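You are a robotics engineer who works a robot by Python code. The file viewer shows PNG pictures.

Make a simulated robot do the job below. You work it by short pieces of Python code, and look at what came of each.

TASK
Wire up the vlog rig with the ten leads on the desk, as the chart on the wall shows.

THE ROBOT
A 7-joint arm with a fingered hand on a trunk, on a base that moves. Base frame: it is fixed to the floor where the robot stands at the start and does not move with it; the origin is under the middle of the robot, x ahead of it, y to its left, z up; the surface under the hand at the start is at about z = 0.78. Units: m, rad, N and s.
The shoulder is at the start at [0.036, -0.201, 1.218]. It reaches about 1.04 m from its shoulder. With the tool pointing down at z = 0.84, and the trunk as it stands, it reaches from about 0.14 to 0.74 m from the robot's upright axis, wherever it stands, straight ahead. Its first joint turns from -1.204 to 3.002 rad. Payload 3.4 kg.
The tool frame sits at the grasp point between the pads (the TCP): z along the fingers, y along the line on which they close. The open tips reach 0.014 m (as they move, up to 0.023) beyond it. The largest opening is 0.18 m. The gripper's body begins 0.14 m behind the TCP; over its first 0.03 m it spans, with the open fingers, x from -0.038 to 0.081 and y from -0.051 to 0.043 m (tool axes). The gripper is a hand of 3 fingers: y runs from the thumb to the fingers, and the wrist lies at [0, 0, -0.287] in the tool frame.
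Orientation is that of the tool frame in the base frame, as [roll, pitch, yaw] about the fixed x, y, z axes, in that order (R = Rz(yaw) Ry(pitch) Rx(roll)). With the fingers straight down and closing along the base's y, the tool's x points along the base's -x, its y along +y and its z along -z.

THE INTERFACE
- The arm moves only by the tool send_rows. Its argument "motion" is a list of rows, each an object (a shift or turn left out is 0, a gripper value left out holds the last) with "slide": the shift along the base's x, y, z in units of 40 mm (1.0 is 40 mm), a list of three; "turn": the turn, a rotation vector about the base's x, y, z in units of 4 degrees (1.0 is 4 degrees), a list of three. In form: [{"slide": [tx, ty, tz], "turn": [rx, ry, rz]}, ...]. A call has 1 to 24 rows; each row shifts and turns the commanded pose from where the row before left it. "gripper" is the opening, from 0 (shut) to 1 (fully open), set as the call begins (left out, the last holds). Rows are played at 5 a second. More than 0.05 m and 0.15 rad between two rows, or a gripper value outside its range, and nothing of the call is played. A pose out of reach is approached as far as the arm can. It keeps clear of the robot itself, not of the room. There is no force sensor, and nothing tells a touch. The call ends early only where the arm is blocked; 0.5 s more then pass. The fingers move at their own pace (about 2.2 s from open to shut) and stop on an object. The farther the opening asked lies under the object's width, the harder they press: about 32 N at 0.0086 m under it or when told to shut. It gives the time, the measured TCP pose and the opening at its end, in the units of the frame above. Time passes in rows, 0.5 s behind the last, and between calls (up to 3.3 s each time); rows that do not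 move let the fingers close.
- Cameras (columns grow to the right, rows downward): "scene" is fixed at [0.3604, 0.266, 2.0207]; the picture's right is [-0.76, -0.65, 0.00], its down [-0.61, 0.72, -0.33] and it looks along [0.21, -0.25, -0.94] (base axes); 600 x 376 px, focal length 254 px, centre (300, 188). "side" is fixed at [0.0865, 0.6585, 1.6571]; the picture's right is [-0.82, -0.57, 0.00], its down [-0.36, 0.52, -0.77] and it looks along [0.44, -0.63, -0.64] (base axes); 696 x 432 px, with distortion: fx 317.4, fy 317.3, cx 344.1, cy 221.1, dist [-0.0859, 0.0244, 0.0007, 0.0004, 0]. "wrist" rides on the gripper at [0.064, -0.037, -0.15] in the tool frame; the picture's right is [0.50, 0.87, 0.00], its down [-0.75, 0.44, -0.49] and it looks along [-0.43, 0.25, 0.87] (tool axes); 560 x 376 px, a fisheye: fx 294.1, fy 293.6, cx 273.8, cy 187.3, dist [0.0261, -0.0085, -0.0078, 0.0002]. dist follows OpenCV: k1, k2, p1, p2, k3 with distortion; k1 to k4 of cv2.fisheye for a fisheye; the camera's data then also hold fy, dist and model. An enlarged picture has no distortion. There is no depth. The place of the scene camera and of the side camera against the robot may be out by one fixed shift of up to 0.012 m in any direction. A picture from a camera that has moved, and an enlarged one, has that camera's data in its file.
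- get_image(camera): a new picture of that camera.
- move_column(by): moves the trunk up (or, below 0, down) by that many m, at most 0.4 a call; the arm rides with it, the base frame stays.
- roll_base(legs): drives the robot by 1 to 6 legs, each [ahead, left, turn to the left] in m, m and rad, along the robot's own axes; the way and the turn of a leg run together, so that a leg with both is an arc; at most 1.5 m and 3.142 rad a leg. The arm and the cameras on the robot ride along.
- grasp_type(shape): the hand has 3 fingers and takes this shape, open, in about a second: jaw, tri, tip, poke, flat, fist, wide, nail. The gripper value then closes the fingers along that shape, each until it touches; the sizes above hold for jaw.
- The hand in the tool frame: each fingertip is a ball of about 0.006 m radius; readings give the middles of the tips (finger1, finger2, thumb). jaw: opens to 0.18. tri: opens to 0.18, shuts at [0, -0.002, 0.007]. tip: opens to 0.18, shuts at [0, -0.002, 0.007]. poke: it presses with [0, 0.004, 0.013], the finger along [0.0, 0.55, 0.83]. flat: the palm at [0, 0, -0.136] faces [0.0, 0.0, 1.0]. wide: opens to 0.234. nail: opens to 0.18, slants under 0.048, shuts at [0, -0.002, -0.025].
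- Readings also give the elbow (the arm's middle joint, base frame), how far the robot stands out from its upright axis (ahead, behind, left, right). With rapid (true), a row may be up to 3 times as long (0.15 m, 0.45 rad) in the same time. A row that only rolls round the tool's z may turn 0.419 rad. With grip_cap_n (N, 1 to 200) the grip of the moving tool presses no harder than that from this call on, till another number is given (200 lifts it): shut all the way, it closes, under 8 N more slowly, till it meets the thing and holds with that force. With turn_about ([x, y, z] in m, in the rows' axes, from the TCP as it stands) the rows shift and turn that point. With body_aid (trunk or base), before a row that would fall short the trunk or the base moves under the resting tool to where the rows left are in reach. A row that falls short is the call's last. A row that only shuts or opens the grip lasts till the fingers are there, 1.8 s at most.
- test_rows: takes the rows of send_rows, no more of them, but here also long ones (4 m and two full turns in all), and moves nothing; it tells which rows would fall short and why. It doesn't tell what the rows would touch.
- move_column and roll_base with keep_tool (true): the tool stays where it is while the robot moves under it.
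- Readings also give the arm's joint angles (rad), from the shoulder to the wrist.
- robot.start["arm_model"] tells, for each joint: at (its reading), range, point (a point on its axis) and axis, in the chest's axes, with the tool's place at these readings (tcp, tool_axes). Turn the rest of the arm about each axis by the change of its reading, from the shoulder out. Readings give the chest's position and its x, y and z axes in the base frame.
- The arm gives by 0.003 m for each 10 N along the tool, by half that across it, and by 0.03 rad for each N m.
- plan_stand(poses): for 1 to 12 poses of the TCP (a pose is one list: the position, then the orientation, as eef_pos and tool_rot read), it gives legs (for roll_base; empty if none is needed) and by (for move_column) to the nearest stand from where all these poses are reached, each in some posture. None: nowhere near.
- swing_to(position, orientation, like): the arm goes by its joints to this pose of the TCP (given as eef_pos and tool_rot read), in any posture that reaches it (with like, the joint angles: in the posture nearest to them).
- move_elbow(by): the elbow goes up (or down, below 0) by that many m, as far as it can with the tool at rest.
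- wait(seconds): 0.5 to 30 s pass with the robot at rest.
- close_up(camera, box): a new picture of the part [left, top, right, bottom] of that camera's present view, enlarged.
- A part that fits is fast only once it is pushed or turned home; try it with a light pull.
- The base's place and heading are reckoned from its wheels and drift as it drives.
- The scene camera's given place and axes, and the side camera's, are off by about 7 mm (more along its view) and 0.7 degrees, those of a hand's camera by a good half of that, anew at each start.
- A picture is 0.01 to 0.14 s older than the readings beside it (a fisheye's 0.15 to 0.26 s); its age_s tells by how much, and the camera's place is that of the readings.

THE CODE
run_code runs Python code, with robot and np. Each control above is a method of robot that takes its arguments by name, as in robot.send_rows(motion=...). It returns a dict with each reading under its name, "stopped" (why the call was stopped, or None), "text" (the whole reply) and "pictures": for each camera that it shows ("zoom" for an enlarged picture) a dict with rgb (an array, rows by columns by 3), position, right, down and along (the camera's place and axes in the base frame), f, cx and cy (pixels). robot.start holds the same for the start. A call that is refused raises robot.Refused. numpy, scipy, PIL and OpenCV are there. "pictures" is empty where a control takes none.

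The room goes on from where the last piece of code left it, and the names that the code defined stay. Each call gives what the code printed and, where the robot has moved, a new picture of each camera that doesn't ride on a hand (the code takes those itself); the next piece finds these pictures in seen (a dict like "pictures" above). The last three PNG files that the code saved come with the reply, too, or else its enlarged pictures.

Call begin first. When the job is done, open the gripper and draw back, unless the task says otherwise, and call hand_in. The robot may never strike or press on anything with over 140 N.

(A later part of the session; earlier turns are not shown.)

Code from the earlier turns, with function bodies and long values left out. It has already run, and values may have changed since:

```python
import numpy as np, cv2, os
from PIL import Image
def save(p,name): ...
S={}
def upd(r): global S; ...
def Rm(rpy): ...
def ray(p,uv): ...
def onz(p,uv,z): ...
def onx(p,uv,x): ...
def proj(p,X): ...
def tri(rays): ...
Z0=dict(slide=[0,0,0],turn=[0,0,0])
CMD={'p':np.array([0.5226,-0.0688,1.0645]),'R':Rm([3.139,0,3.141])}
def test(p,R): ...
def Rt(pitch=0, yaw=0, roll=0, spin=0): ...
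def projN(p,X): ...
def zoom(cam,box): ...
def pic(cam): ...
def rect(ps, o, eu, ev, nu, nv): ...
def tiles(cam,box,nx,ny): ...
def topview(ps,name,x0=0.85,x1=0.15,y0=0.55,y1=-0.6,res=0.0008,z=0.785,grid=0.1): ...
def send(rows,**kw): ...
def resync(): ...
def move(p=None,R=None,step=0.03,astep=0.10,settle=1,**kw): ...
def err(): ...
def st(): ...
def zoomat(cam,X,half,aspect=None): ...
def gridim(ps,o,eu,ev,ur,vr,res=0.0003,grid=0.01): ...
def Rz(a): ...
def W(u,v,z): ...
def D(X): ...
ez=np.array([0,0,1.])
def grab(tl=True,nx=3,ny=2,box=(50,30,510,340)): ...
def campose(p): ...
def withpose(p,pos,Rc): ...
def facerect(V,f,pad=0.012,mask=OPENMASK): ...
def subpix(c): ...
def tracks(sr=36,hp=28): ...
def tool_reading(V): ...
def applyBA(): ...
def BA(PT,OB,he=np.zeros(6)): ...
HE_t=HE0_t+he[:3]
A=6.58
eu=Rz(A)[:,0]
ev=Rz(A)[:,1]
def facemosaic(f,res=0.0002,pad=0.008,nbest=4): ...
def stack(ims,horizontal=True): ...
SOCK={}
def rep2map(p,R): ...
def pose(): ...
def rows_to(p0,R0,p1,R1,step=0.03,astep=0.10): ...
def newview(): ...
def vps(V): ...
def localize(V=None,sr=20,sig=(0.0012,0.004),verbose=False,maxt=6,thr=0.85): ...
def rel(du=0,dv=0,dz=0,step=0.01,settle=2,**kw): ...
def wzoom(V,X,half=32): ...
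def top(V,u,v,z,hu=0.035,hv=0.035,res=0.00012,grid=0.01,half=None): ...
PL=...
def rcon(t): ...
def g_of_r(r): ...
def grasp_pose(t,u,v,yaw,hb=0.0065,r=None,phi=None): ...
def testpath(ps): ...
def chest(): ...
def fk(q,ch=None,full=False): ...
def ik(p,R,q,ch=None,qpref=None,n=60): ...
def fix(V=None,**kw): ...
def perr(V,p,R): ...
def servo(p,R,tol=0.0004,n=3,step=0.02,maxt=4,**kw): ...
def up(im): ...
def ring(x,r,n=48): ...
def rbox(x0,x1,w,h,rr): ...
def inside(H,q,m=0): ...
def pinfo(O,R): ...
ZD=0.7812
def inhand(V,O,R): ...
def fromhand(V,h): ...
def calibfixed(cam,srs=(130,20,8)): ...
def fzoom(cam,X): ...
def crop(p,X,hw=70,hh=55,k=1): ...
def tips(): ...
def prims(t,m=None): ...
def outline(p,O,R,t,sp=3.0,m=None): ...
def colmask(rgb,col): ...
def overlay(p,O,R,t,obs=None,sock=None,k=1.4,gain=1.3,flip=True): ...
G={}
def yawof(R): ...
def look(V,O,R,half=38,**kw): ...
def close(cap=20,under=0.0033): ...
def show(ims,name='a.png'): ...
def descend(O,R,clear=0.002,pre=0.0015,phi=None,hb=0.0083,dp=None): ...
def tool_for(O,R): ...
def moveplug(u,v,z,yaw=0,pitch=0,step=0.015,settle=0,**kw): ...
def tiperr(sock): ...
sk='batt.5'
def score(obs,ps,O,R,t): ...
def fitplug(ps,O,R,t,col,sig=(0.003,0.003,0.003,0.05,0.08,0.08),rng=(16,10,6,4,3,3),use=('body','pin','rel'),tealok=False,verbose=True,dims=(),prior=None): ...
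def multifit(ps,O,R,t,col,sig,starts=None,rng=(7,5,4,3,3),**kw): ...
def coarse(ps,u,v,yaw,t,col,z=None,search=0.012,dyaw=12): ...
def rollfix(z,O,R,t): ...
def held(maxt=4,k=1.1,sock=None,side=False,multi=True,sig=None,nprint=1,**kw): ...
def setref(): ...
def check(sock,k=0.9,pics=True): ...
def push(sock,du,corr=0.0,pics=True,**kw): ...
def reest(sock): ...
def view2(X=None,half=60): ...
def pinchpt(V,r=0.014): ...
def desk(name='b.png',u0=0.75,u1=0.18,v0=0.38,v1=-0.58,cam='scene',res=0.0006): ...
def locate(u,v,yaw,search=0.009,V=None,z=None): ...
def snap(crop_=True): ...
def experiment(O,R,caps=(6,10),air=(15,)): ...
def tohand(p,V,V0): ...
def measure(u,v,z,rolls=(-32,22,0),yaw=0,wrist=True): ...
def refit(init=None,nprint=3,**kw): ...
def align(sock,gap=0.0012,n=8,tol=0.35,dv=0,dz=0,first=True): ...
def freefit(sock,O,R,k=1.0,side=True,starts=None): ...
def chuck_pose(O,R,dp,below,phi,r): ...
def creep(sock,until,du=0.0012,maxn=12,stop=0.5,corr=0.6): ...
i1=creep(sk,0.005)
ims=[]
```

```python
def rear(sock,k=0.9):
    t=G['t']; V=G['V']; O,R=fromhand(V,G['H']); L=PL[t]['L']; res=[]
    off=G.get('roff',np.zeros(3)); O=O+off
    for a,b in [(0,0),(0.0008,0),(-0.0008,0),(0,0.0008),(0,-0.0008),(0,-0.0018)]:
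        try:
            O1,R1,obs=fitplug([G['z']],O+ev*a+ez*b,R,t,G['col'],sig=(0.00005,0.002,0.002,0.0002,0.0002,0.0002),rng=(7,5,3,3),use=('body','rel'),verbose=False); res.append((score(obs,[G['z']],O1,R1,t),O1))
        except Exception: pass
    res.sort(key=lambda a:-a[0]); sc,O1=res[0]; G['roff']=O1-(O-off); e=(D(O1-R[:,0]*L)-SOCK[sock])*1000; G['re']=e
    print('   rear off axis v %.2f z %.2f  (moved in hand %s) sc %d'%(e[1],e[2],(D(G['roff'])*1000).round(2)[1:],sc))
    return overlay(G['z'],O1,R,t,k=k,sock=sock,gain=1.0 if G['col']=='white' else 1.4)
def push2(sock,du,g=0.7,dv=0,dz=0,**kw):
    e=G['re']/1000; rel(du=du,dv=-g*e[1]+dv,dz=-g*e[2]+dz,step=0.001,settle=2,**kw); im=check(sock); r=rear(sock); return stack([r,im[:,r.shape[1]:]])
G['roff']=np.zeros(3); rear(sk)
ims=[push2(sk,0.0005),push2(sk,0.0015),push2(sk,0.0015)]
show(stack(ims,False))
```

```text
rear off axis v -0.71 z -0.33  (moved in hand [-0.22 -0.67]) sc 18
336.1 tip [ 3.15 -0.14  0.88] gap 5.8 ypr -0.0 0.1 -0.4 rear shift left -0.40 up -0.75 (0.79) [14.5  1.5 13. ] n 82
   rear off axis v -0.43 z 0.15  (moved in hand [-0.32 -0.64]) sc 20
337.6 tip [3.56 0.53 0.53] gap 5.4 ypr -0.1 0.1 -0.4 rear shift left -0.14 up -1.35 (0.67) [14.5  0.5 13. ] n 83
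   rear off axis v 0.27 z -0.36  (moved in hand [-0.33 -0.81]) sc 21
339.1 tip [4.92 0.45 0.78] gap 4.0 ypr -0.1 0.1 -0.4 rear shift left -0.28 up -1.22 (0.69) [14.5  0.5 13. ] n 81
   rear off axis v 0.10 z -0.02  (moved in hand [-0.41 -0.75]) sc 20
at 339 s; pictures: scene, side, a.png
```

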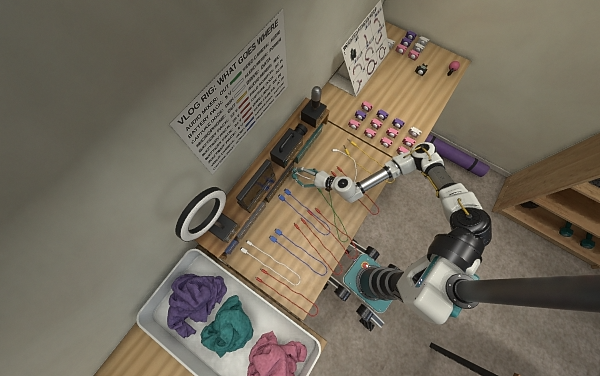

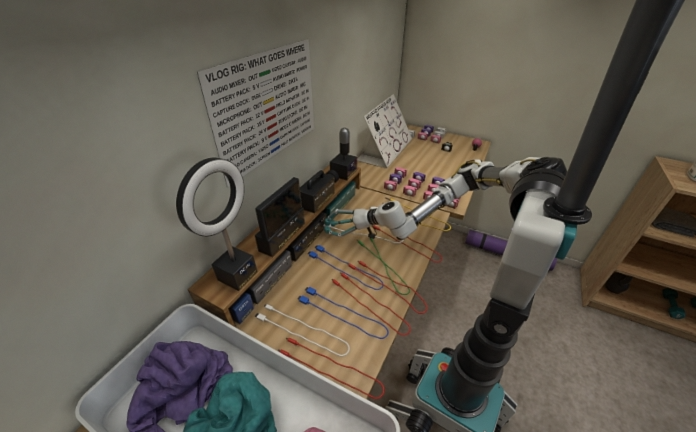

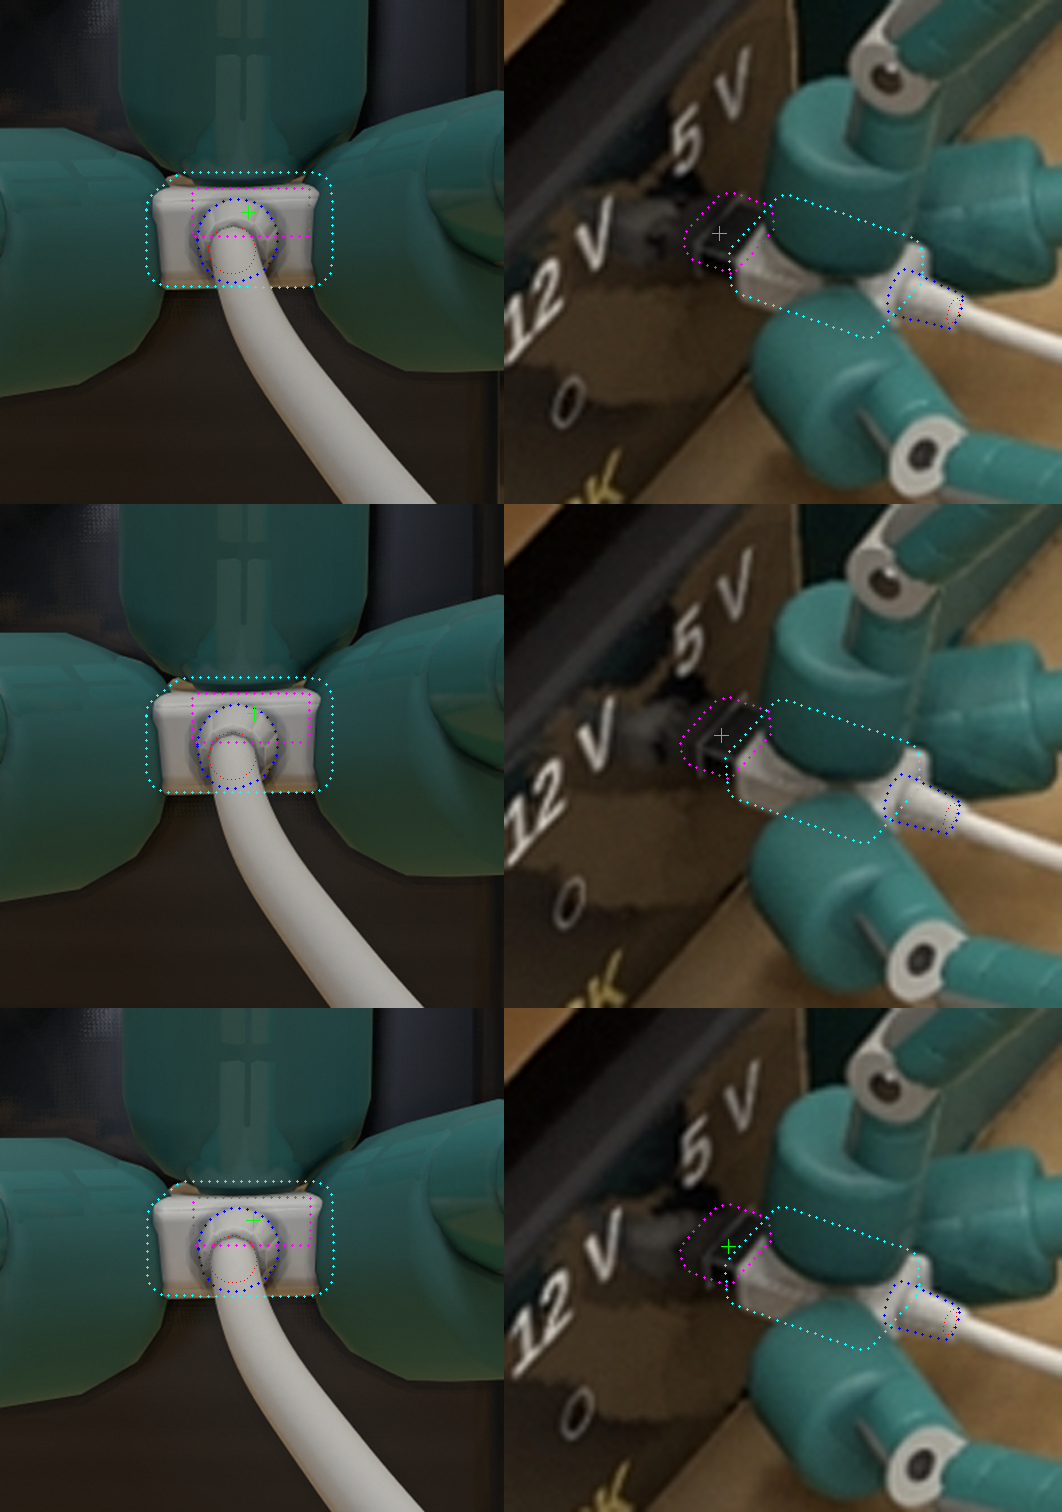

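```python
def rear(sock,k=0.9):
    t=G['t']; V=G['V']; O,R=fromhand(V,G['H']); L=PL[t]['L']; res=[]; ps=[G['z'],G['zs']]
    off=G.get('roff',np.zeros(3)); O=O+off
    for c,a,b in [(0,0,0),(-0.0015,0,0),(0.001,0,0),(-0.003,0,0),(0,0.0008,0),(0,-0.0008,0),(0,0,0.0008),(0,0,-0.0008),(-0.0015,0,-0.0015)]:
        try:
            O1,R1,obs=fitplug(ps,O+eu*c+ev*a+ez*b,R,t,G['col'],sig=(0.002,0.002,0.002,0.0002,0.0002,0.0002),rng=(7,5,3,3),use=('body','rel'),verbose=False); res.append((score(obs,ps,O1,R1,t),O1))
        except Exception: pass
    res.sort(key=lambda a:-a[0]); sc,O1=res[0]; G['roff']=O1-(O-off); e=(D(O1-R[:,0]*L)-SOCK[sock])*1000; G['re']=e; G['gap']=(SOCK[sock][0]-D(O1)[0])*1000
    print('   GAP %.1f rear off axis v %.2f z %.2f  (moved in hand %s) sc %d'%(G['gap'],e[1],e[2],(D(G['roff'])*1000).round(2),sc))
    return stack([overlay(G['z'],O1,R,t,k=k,sock=sock,gain=1.0 if G['col']=='white' else 1.4),overlay(G['zs'],O1,R,t,k=5*k,sock=sock,flip=False)])
def push2(sock,du,g=0.7,dv=0,dz=0,**kw):
    e=G['re']/1000; rel(du=du,dv=-g*e[1]+dv,dz=-g*e[2]+dz,step=0.001,settle=2,**kw); check(sock); return rear(sock)
rear(sk)
ims=[]
for i in range(4):
    ims.append(push2(sk,0.0018))
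    if D(G['roff'])[2]<-0.002: break
show(stack(ims[-3:],False))
```

```text
GAP 5.9 rear off axis v 0.03 z 0.11  (moved in hand [-1.82 -0.48 -0.62]) sc 54
340.6 tip [5.55 0.55 0.59] gap 3.4 ypr -0.0 0.1 -0.3 rear shift left -0.15 up -1.34 (0.66) [14.5  0.5 13. ] n 81
   GAP 5.2 rear off axis v 0.07 z -0.11  (moved in hand [-1.83 -0.49 -0.65]) sc 60
342.1 tip [6.12 0.7  0.35] gap 2.8 ypr -0.1 0.0 -0.3 rear shift left -0.23 up -1.64 (0.65) [14.5  0.5 13. ] n 79
   GAP 5.0 rear off axis v 0.18 z -0.45  (moved in hand [-2.14 -0.56 -0.79]) sc 59
343.6 tip [7.16 0.72 0.95] gap 1.8 ypr -0.0 -0.0 -0.3 rear shift left -0.37 up -1.47 (0.68) [14.9  0.5 13. ] n 78
   GAP 4.2 rear off axis v 0.10 z 0.17  (moved in hand [-2.35 -0.65 -0.8 ]) sc 61
345.1 tip [10.37  0.36  0.84] gap -1.4 ypr 0.0 0.0 -0.3 rear shift left -0.42 up -1.48 (0.69) [15.   0.5 13. ] n 75
   GAP 0.3 rear off axis v -0.24 z -0.03  (moved in hand [-1.69 -0.6  -0.84]) sc 57
at 345 s; pictures: scene, side, a.png
```

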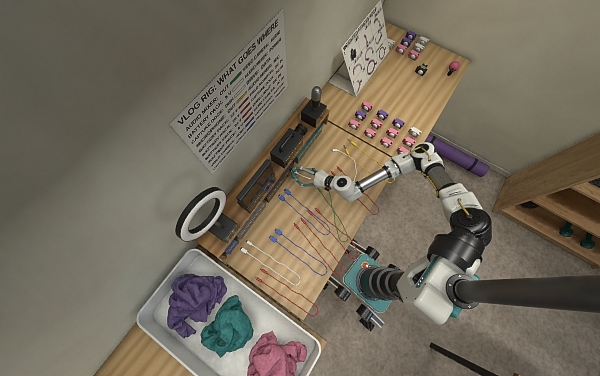

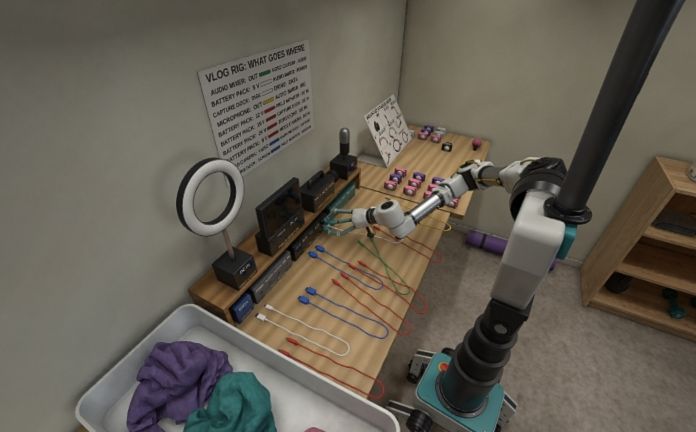

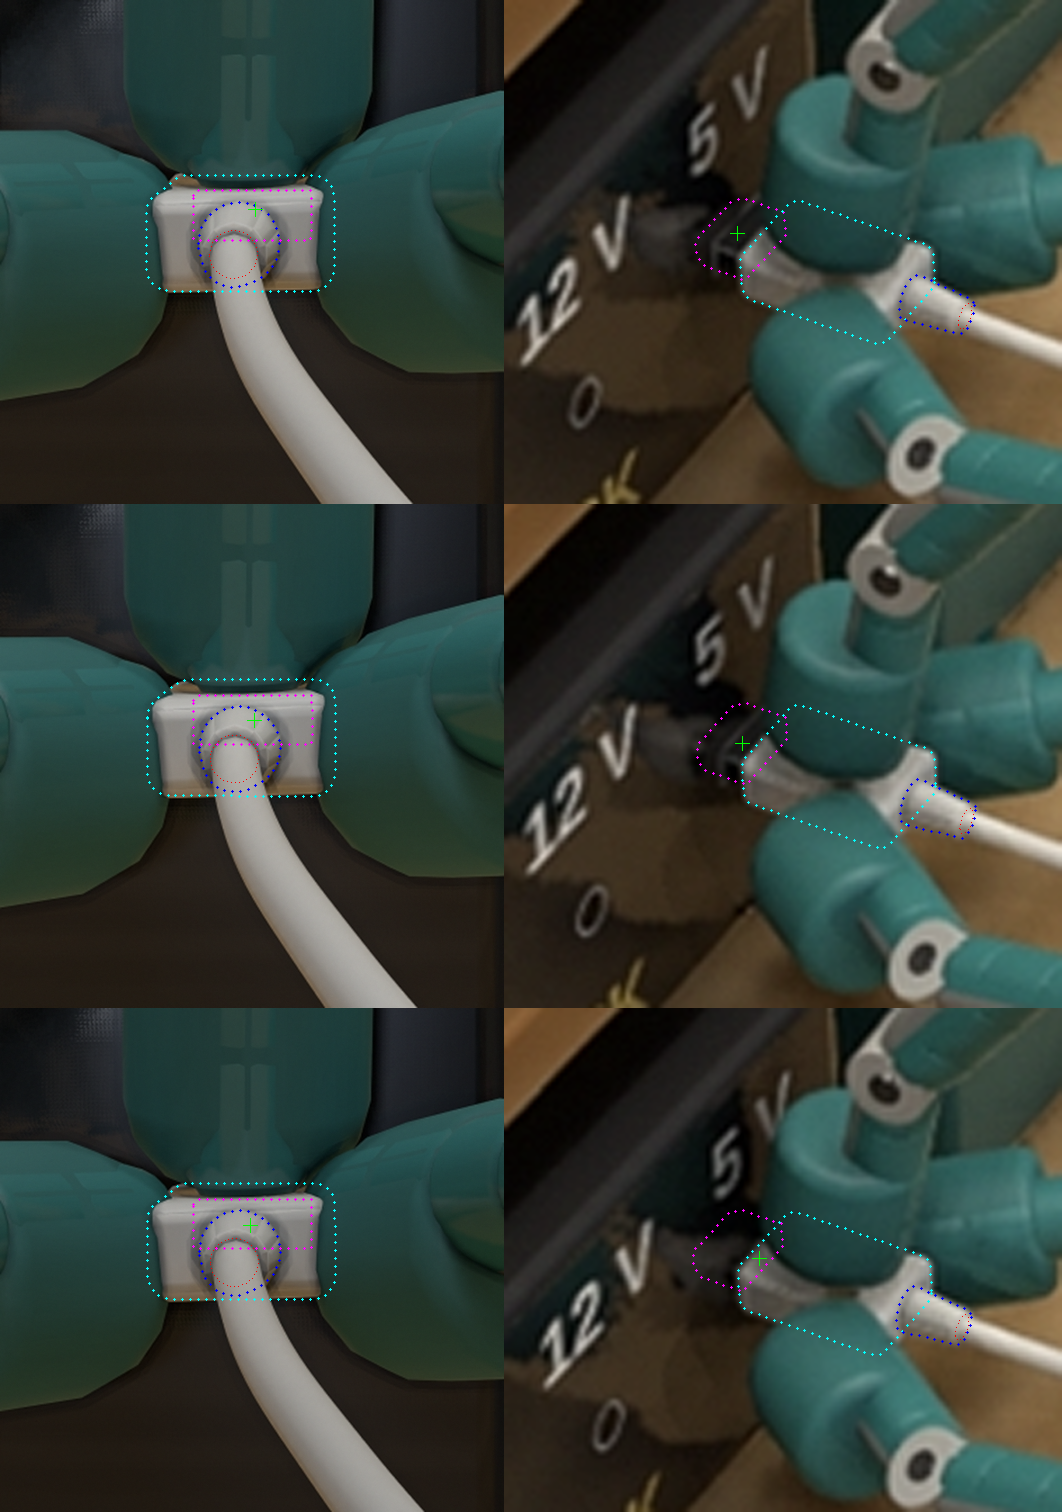

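```python
push2(sk,0.0012)
rel(du=-0.003,step=0.001); check(sk); rear(sk)
send([Z0]*3,grip_cap_n=3); rel(du=-0.003,step=0.001); check(sk); G['roff']=G['roff']+eu*0.002; i1=rear(sk)
send([Z0],gripper=g_of_r(0.021),grip_cap_n=3); send([Z0]*2)
rel(du=-0.012,dz=0.016,step=0.004)
i2=freefit(sk,W(*SOCK[sk]),Rz(A),starts=[(0,0),(2,0),(0,2)],k=1.2)
show(stack([i1,i2],False))
```

```text
346.6 tip [11.34  0.67  0.87] gap -2.4 ypr -0.0 0.0 -0.3 rear shift left -0.23 up -1.55 (0.66) [14.2  0.5 13. ] n 76
   GAP -0.0 rear off axis v 0.14 z 0.06  (moved in hand [-2.36 -0.54 -0.8 ]) sc 52
348.3 tip [10.64  0.6   0.83] gap -1.7 ypr -0.0 0.2 -0.3 rear shift left -0.17 up -1.28 (0.67) [15.   0.5 13. ] n 76
   GAP 0.2 rear off axis v 0.16 z 0.11  (moved in hand [-1.89 -0.45 -0.6 ]) sc 63
350.6 tip [10.44  0.63  0.97] gap -1.5 ypr 0.0 0.2 -0.4 rear shift left -0.17 up -1.29 (0.68) [15.6  5.9 13.3] n 75
   GAP 0.3 rear off axis v 0.17 z 0.10  (moved in hand [-1.76 -0.44 -0.73]) sc 82
sc 302 O [ 703.7 -191.   816.8] yaw -0.1 pitch(up) 0.3 roll -1.8 tip [8.55 0.2  0.36] gap 0.4
at 354 s; pictures: scene, side, a.png
```

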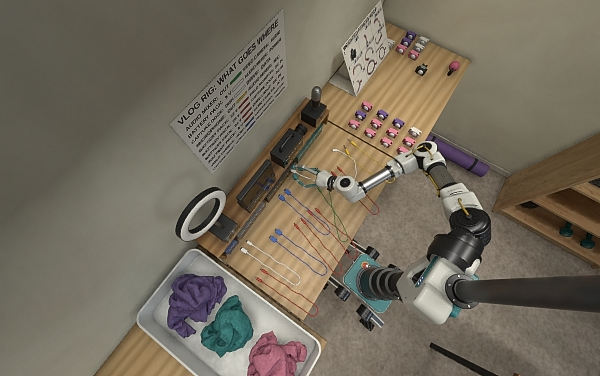

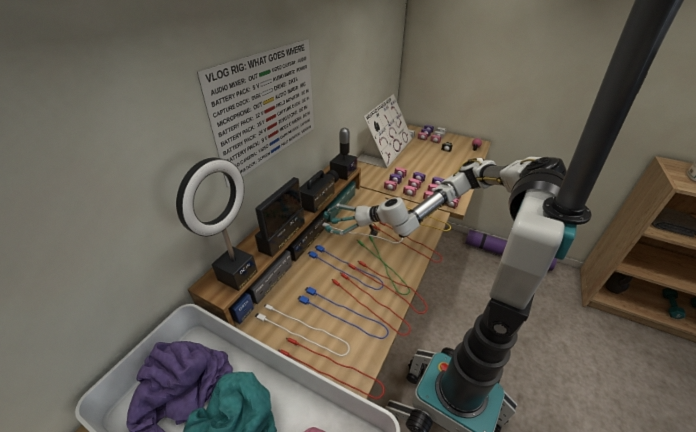

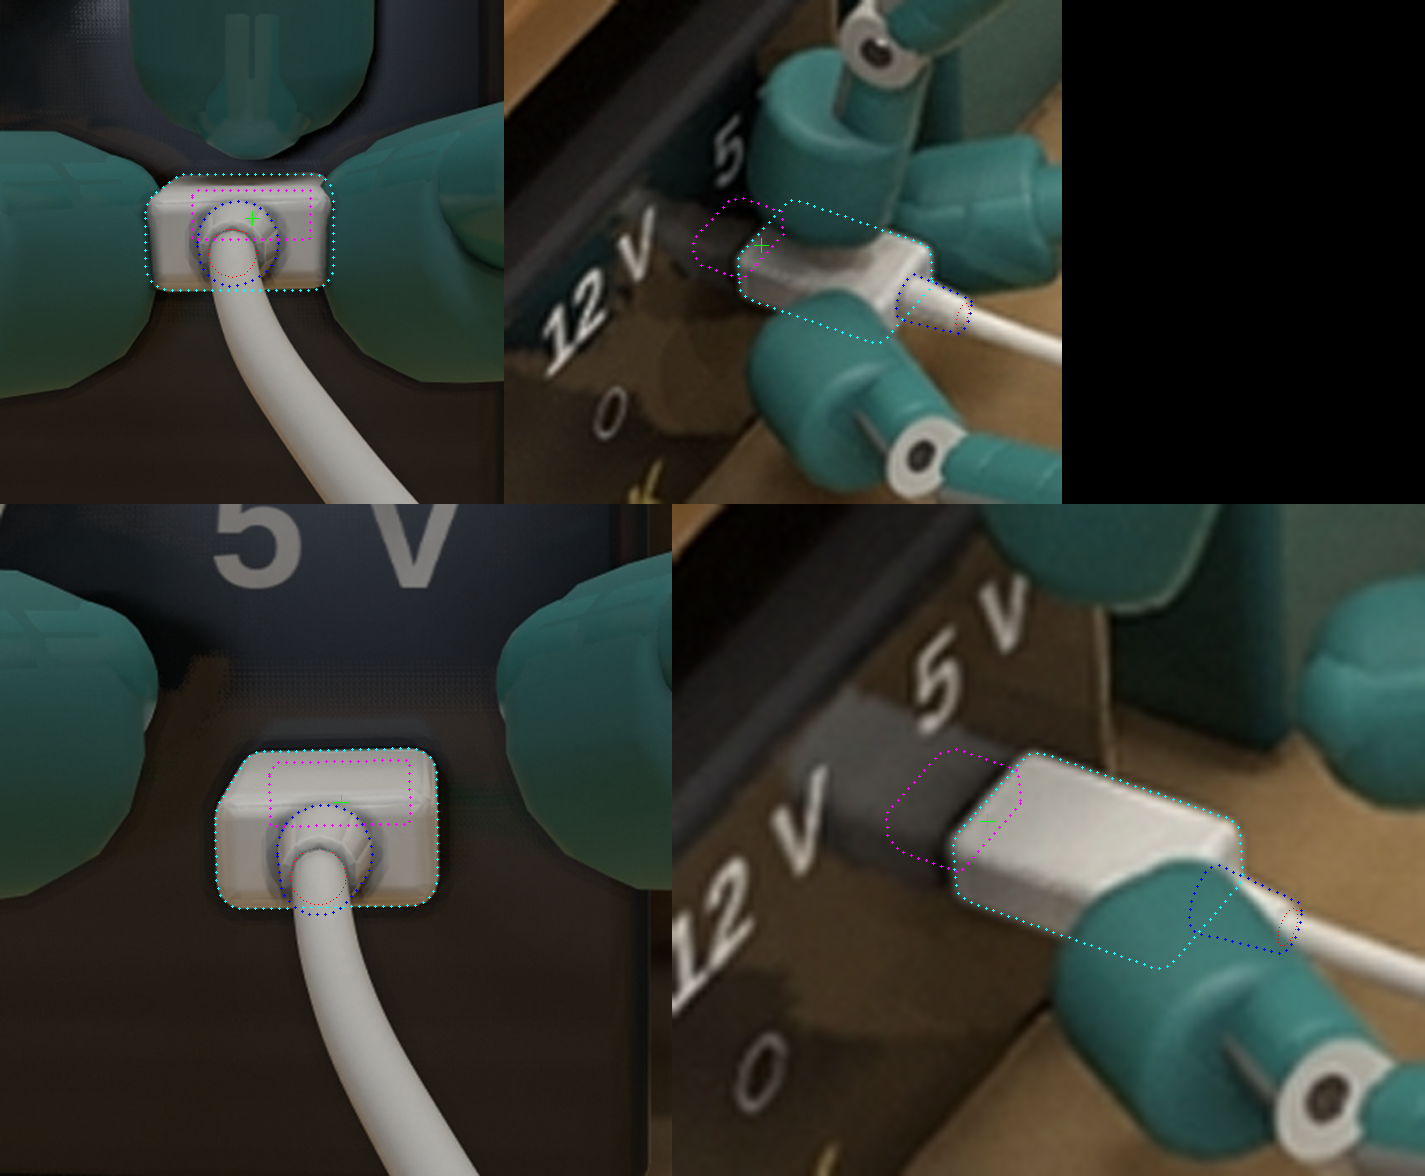

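```python
DONE=['batt.5']
rel(du=-0.03,dz=0.04,step=0.01)
move(W(0.56,-0.36,0.92),Rt(40,A,0,30),settle=3); V=fix(); st()
def wtop(V,u0,u1,v0,v1,res=0.0004,name='b.png',nx=3,ny=2,z=ZD+0.004):
    c=projN(vps(V)[0],np.array([W(u,v,ZD) for u in (u0,u1) for v in (v0,(v0+v1)/2,v1)])); l,t_=np.maximum(c.min(0),4); r,b=np.minimum(c.max(0),[555,371])
    T=[withpose(p,V['pos'],V['Rc']) for p in tiles('wrist',[l,t_,r,b],nx,ny)]
    Image.fromarray(gridim([vps(V)[0]]+T,W(0,0,z),-ev,-eu,(-v0,-v1),(-u0,-u1),res=res,grid=0.02)).save(name)
Image.fromarray(up(V['w']['rgb'])).save('a.png')
desk(cam='scene',v0=0.0,u0=0.72,u1=0.22,res=0.0005)
```

```text
t 357.7 p [0.5966, -0.2927, 0.9226] w 0.032 q [1.229, 1.328, -1.487, 2.327, 0.668, -1.033, 0.072] elb [0.1508, -0.566, 1.1704] err [ 0.28 -0.86 -0.96] [-0.12  0.2  -0.08]
at 358 s; pictures: scene, side, a.png, b.png
```

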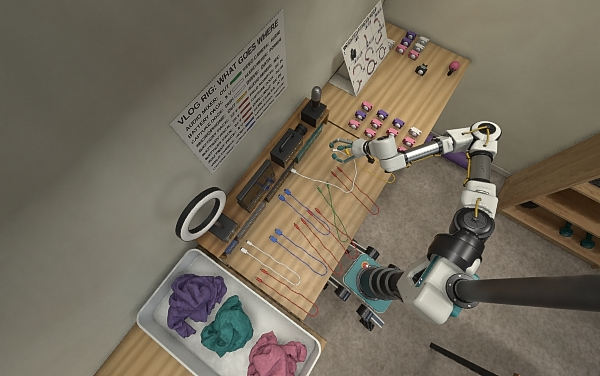

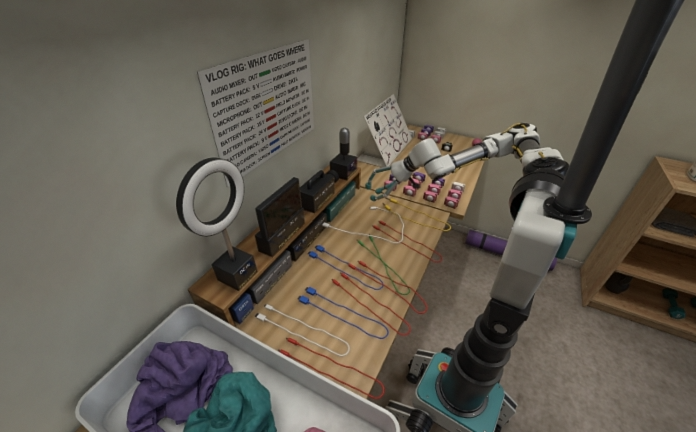

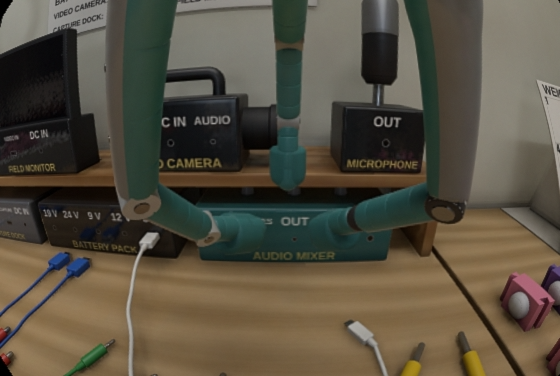

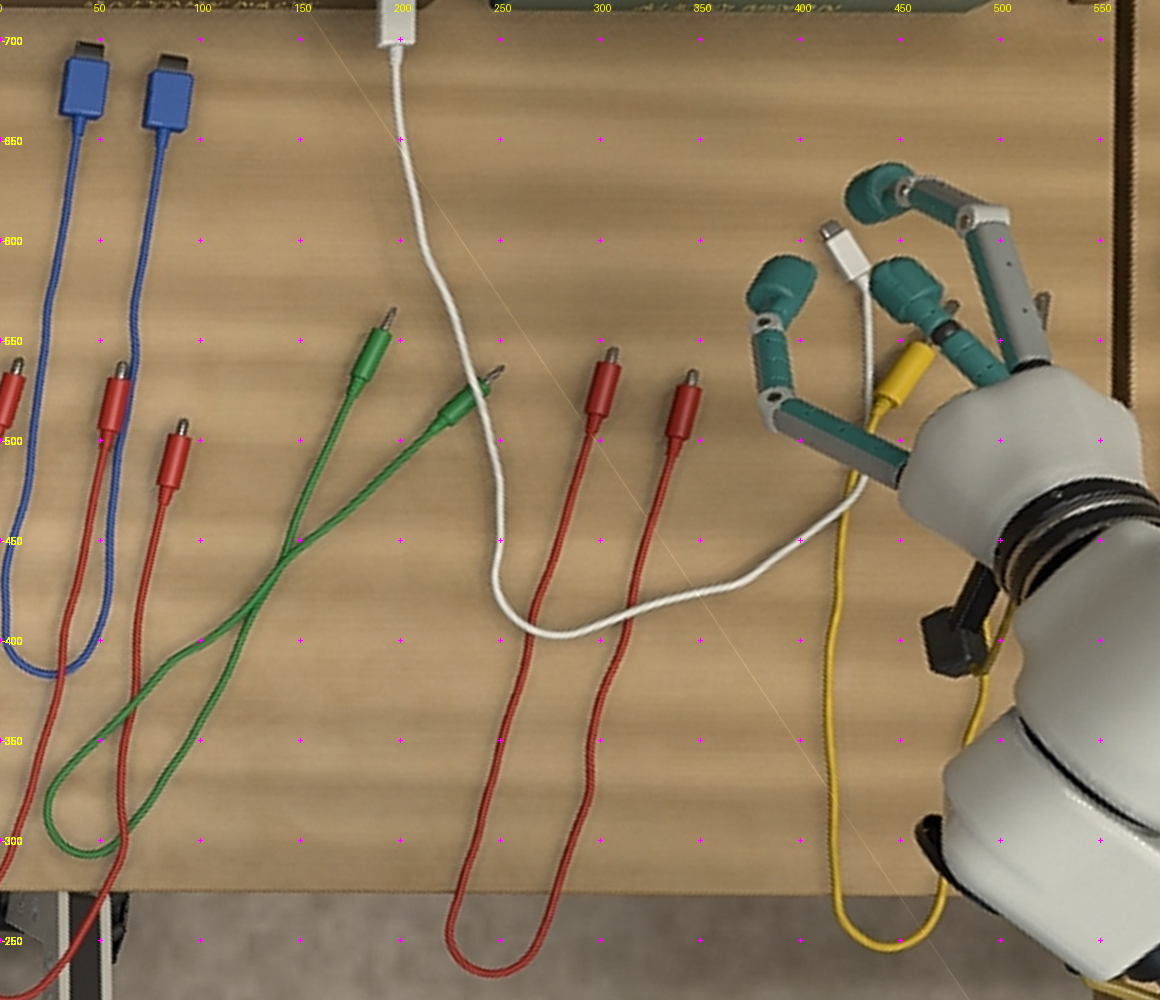

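```python
def hover(t,col,u,v,yaw,h=0.024,safe=0.06,search=0.009):
    G.update(t=t,col=col); ro=rcon(t)+0.0045; send([Z0],gripper=g_of_r(ro),grip_cap_n=5)
    pg,Rg=grasp_pose(t,u,v,yaw,hb=0.0066,r=ro)
    if np.linalg.norm((pg-CMD['p'])[:2])>0.015:
        if CMD['p'][2]<pg[2]+safe: move(CMD['p']+ez*(pg[2]+safe-CMD['p'][2]),step=0.02,settle=0)
        r=move(pg+ez*safe,Rg,settle=0)
        if r['stopped']: return None
    move(pg+ez*h,Rg,step=0.012,settle=3)
    return locate(u,v,yaw,search=search)
def descend(O,R,clear=0.002,phi=None,hb=0.0066):
    t=G['t']; ro=rcon(t)+clear; G['ro']=ro
    send([Z0],gripper=g_of_r(ro)); Od=D(O)
    pg,Rg=grasp_pose(t,Od[0],Od[1],yawof(R),hb=hb,r=ro,phi=phi); G['pg'],G['Rg']=pg,Rg
    V=servo(pg+ez*(PL[t]['h']+0.003),Rg,n=2,step=0.01,tol=0.001)
    V=servo(pg+ez*0.002,Rg,n=2,step=0.005,tol=0.0008)
    move(pg-ez*0.0012,Rg,settle=3); V=localize(maxt=4); e=perr(V,pg,Rg); print(' down',e,tips())
    O1,R1,z=look(V,O,R,sig=(0.001,0.002,0.0004,0.02,0.02,0.1),rng=(8,5,3,3)); print(pinfo(O1,R1)); G['O'],G['R'],G['V']=O1,R1,V
    return overlay(z,O1,R1,t,k=0.8,gain=1.0 if G['col']=='white' else 1.4)
def grip(cap=3,press=0.002,caps=()):
    send([Z0],gripper=0.0,grip_cap_n=cap); send([Z0]*3)
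    if press: rel(dz=-press,step=0.001,settle=2)
    for c in caps: send([Z0]*5,grip_cap_n=c)
    V=localize(maxt=4); O1,R1,z=look(V,G['O'],G['R'],sig=(0.0008,0.002,0.0004,0.02,0.01,0.06),rng=(12,8,5,3,3)); print('gripped',pinfo(O1,R1),perr(V,G['pg'],G['Rg'])[0],tips())
    G['H']=inhand(V,O1,R1); G['O'],G['R'],G['V']=O1,R1,V
    return overlay(z,O1,R1,G['t'],k=0.8,gain=1.0 if G['col']=='white' else 1.4)
def lift(h=0.02):
    rel(dz=h,step=0.004,settle=2); V=fix(maxt=4); G['V']=V; return snap()
def putdown(u,v,yaw):
    t=G['t']; moveplug(u,v,ZD+PL[t]['h']/2+0.008,yaw,step=0.01,settle=2); fix(maxt=4); moveplug(u,v,ZD+PL[t]['h']/2+0.0005,yaw,step=0.003,settle=2)
    send([Z0],gripper=g_of_r(rcon(t)+0.004),grip_cap_n=3); send([Z0]); rel(dz=0.024,step=0.008)
    return locate(u,v,yaw,search=0.004)
PHI=52
O,R,i0=hover('j63','yellow',0.535,-0.468,-30)
show([i0,up(pic('wrist')['rgb'])])
```

```text
coarse [ 539.1 -464.   -36.4] -0.89
 fit 0body:181/189 0pin:38/39 0rel:31/34 sd [0.27 0.15 0.11 0.01 0.08 0.05]
O [ 537.7 -463.   787.7] yaw -35.9 pitch(up) -2.7 roll 0.0
at 362 s; pictures: scene, side, a.png
```

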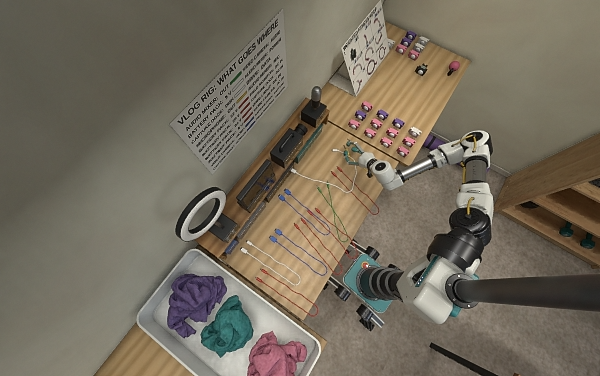

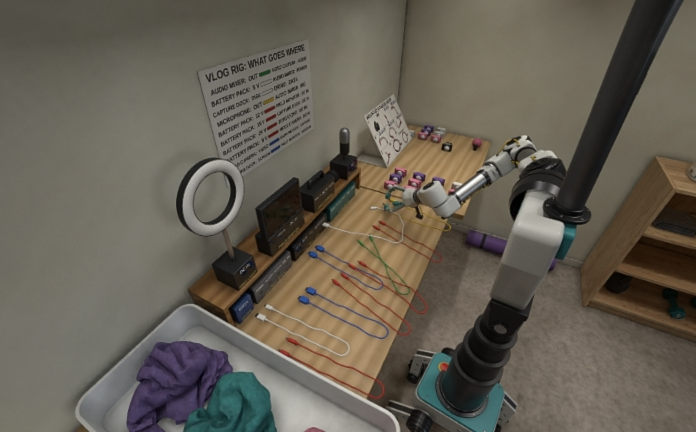

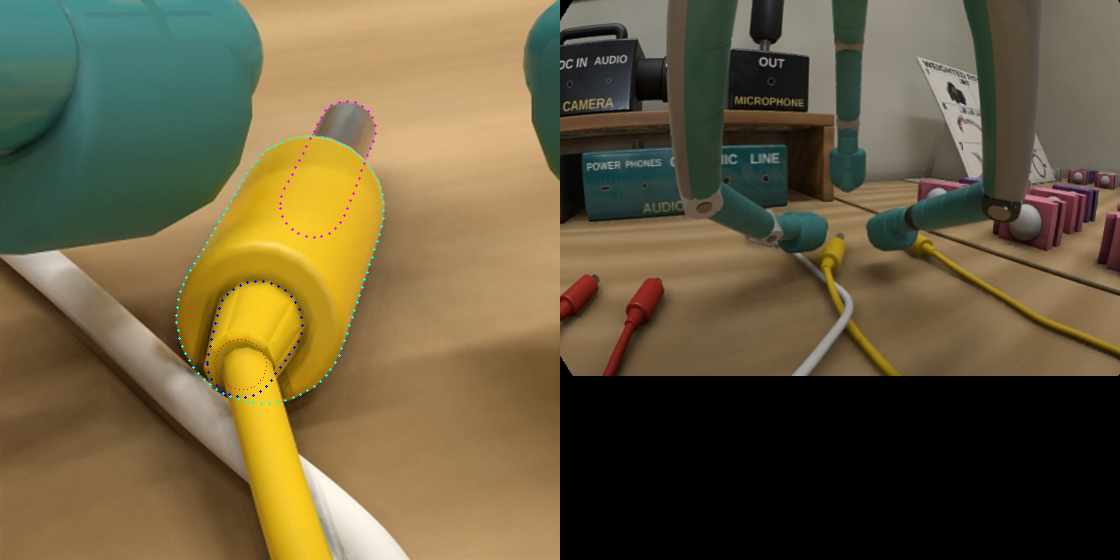

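```python
i1=descend(O,R); i2=grip(press=0.001); i3=lift(0.022)
moveplug(0.555,-0.42,ZD+0.034,-15,step=0.01)
O,R,i4=putdown(0.585,-0.378,0); Y1=(O,R)
show([i1,i2,i3,i4]); Image.fromarray(up(pic('wrist')['rgb'])).save('b.png')
```

```text
servo [0.43 0.26 0.34] [0.04 0.2  0.23] 38
 servo [-0.22  0.09  0.44] [ 0.44 -0.13 -0.14] 36
 servo [-0.33 -0.51  0.76] [-0.13 -0.   -0.07] 37
 down (array([-0.35,  0.75,  0.93]), array([-0.21, -0.13, -0.05])) [16.1 17.2 16.7]
 fit 0body:124/126 0pin:10/10 0rel:27/36 sd [0.3  0.22 0.08 0.01 0.09 0.07]
O [ 538.2 -463.6  787.7] yaw -35.9 pitch(up) -2.7 roll 0.0
 fit 0body:68/82 0rel:35/45 sd [0.32 0.26 0.23 0.01 0.39 0.22]
gripped O [ 538.9 -463.1  786.9] yaw -36.2 pitch(up) -1.8 roll -0.0 [-0.08  0.93 -1.  ] [12.2  7.4 12.2]
371.4 sides [11.7 12.2] top 6.2 z [6.7 6.1 6.7] 0.0106
 coarse [ 584.6 -378.9    0.4] -0.88
 fit 0body:182/190 0pin:36/36 0rel:34/42 sd [0.3  0.02 0.1  0.01 0.09 0.04]
O [ 584.8 -378.8  789.1] yaw 0.5 pitch(up) 2.2 roll -0.0
at 380 s; pictures: scene, side, a.png, b.png
```

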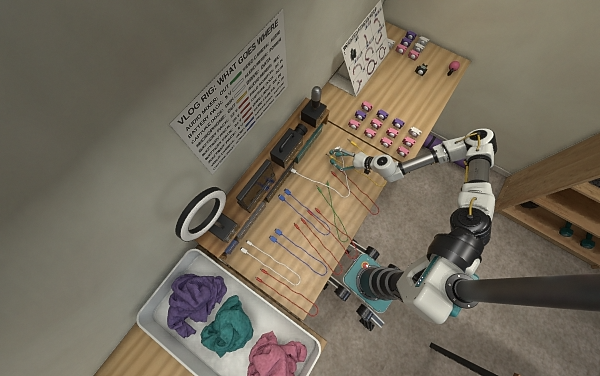

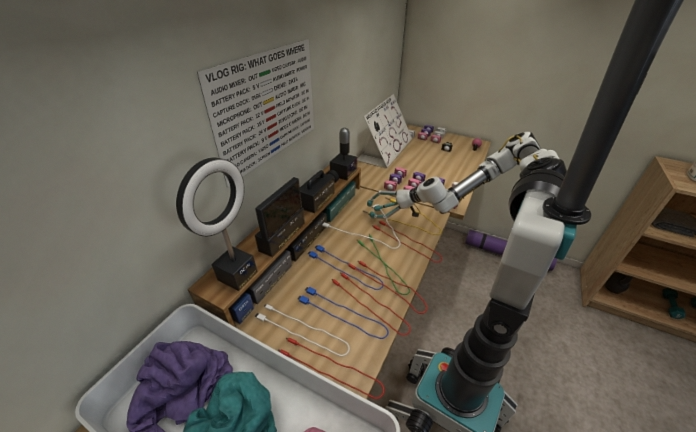

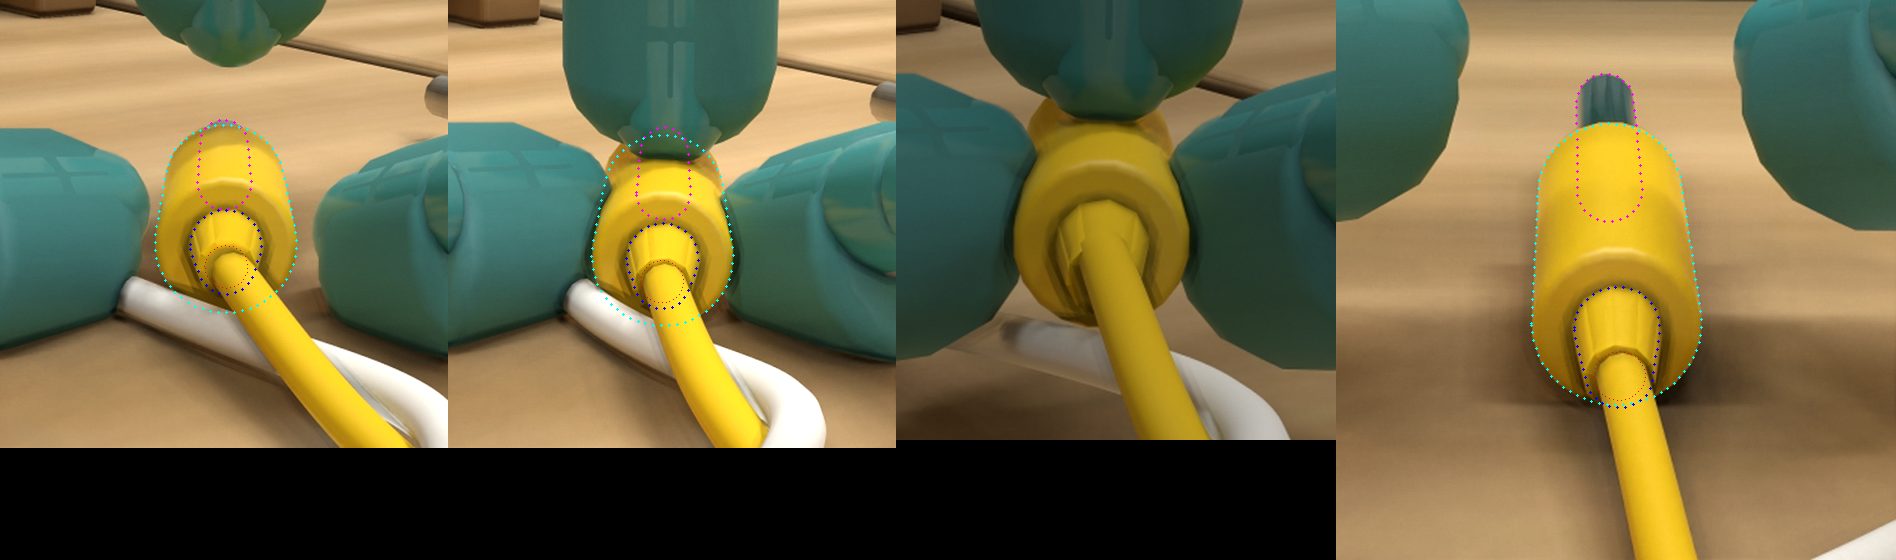

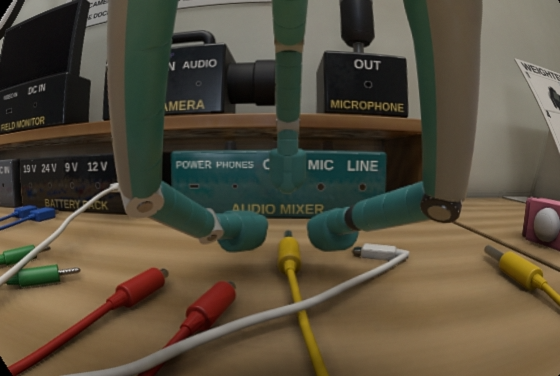

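```python
move(W(0.60,-0.43,0.90),Rt(20,A,0,30),settle=3); send([Z0],gripper=0.5); send([Z0]*2); V=fix(); st()
wtop(V,0.66,0.45,-0.30,-0.56,res=0.0003)
```

```text
t 383.5 p [0.6446, -0.3584, 0.8993] w 0.0896 q [1.593, 1.155, -1.679, 1.918, 1.276, -1.171, -0.333] elb [0.2205, -0.5393, 1.2038] err [-0.1  -0.44 -0.97] [-0.   -0.04  0.12]
at 384 s; pictures: scene, side, b.png
```

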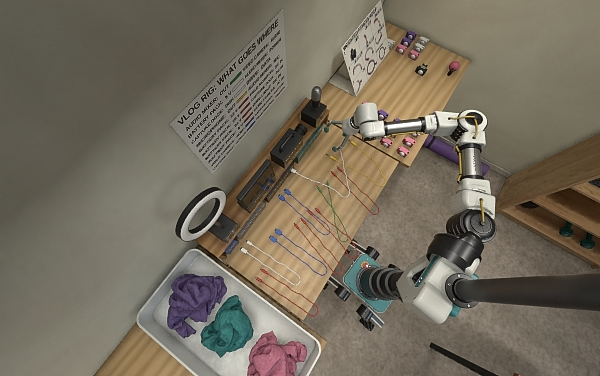

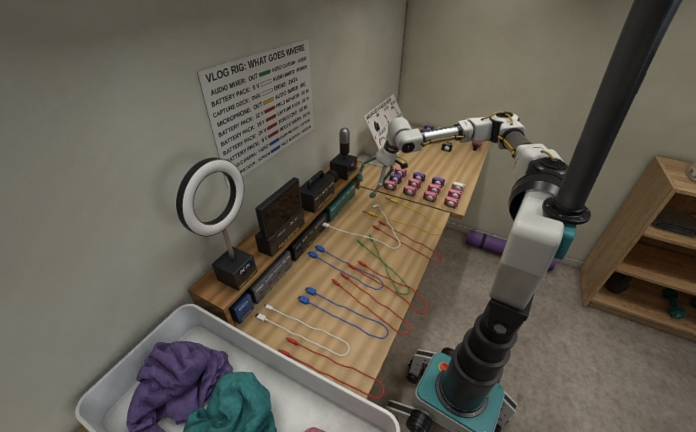

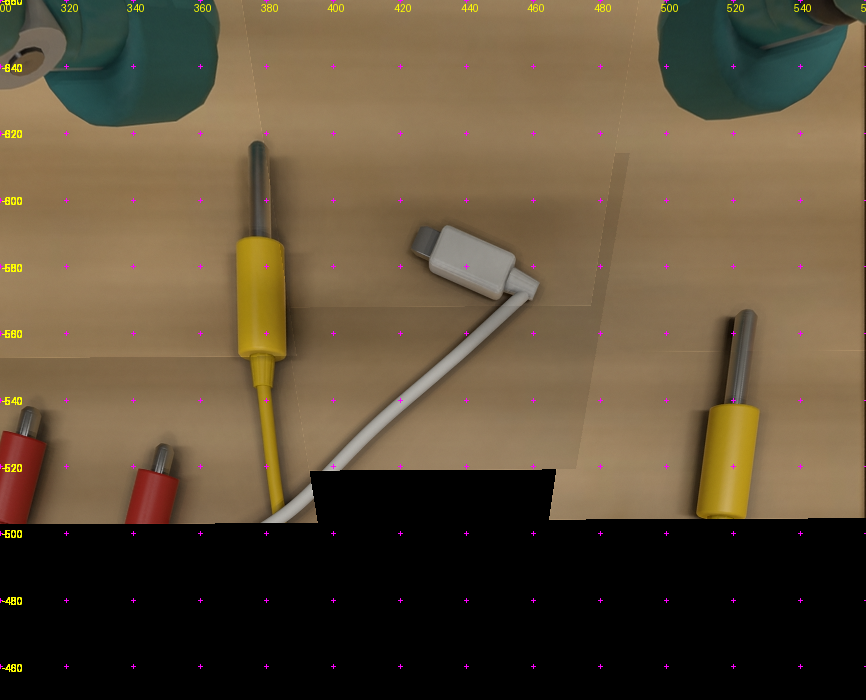

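```python
PHI=33
pg,Rg=grasp_pose('usbc',0.586,-0.431,67,hb=0.0066)
print(testpath([(pg+ez*0.06,Rg),(pg,Rg)])); q,e,pts=ik(pg,Rg,S['joint angles'],qpref=S['joint angles']); print(q,e,D(pts[3]),D(pts[5]),D(pg+Rg@HE_t))
```

```text
every row is in reach
fingertips at the last pose, as now bent (base frame): [[0.58, -0.382, 0.779], [0.64, -0.333, 0.82], [0.665, -0.406, 0.778]]
[ 1.2078  1.0853 -1.3296  1.3563  1.9462 -1.1378 -2.2338] 3.1386662023238065e-16 [ 0.1655 -0.5523  1.1361] [ 0.5185 -0.5899  1.0385] [ 0.5218 -0.5811  0.8853]
at 384 s; pictures: scene, side
```

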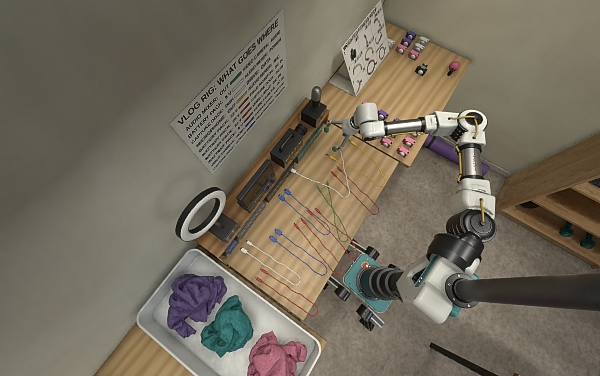

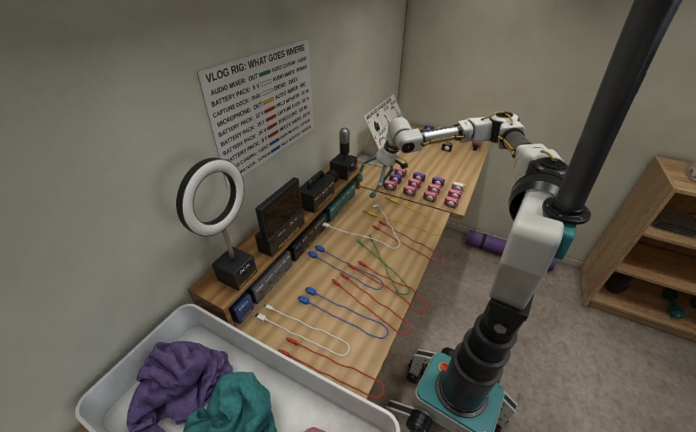

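```python
O,R,i0=hover('usbc','white',0.586,-0.431,67,search=0.004); st()
i1=descend(O,R,clear=0.003)
show([i0,i1,up(pic('wrist')['rgb'])])
```

```text
coarse [ 586.2 -430.4   65.9] -0.86
 fit 0body:136/136 0pin:33/33 0rel:35/37 sd [0.13 0.3  0.24 0.57 0.17 0.12]
O [ 585.8 -431.2  785.5] yaw 66.1 pitch(up) -0.4 roll -0.1
t 389.3 p [0.6293, -0.3764, 0.8214] w 0.0259 q [1.358, 1.119, -1.496, 1.401, 2.018, -1.108, -2.224] elb [0.2261, -0.5304, 1.1689] err [ 1.75  0.26 -1.45] [ 0.01 -0.07 -0.04]
 servo [-0.3   0.23  0.26] [-0.04  0.32 -0.05] 51
 servo [-0.08 -0.51  0.46] [-0.11 -0.27 -0.11] 49
 down (array([-0.04, -0.92,  0.82]), array([-0.14, -0.18,  0.41])) [16.1 17.4 17.1]
 fit 0body:131/132 0pin:32/32 0rel:30/37 sd [0.14 0.31 0.2  0.47 0.16 0.12]
O [ 585.7 -431.3  785.4] yaw 66.3 pitch(up) -0.4 roll -0.1
at 394 s; pictures: scene, side, a.png
```

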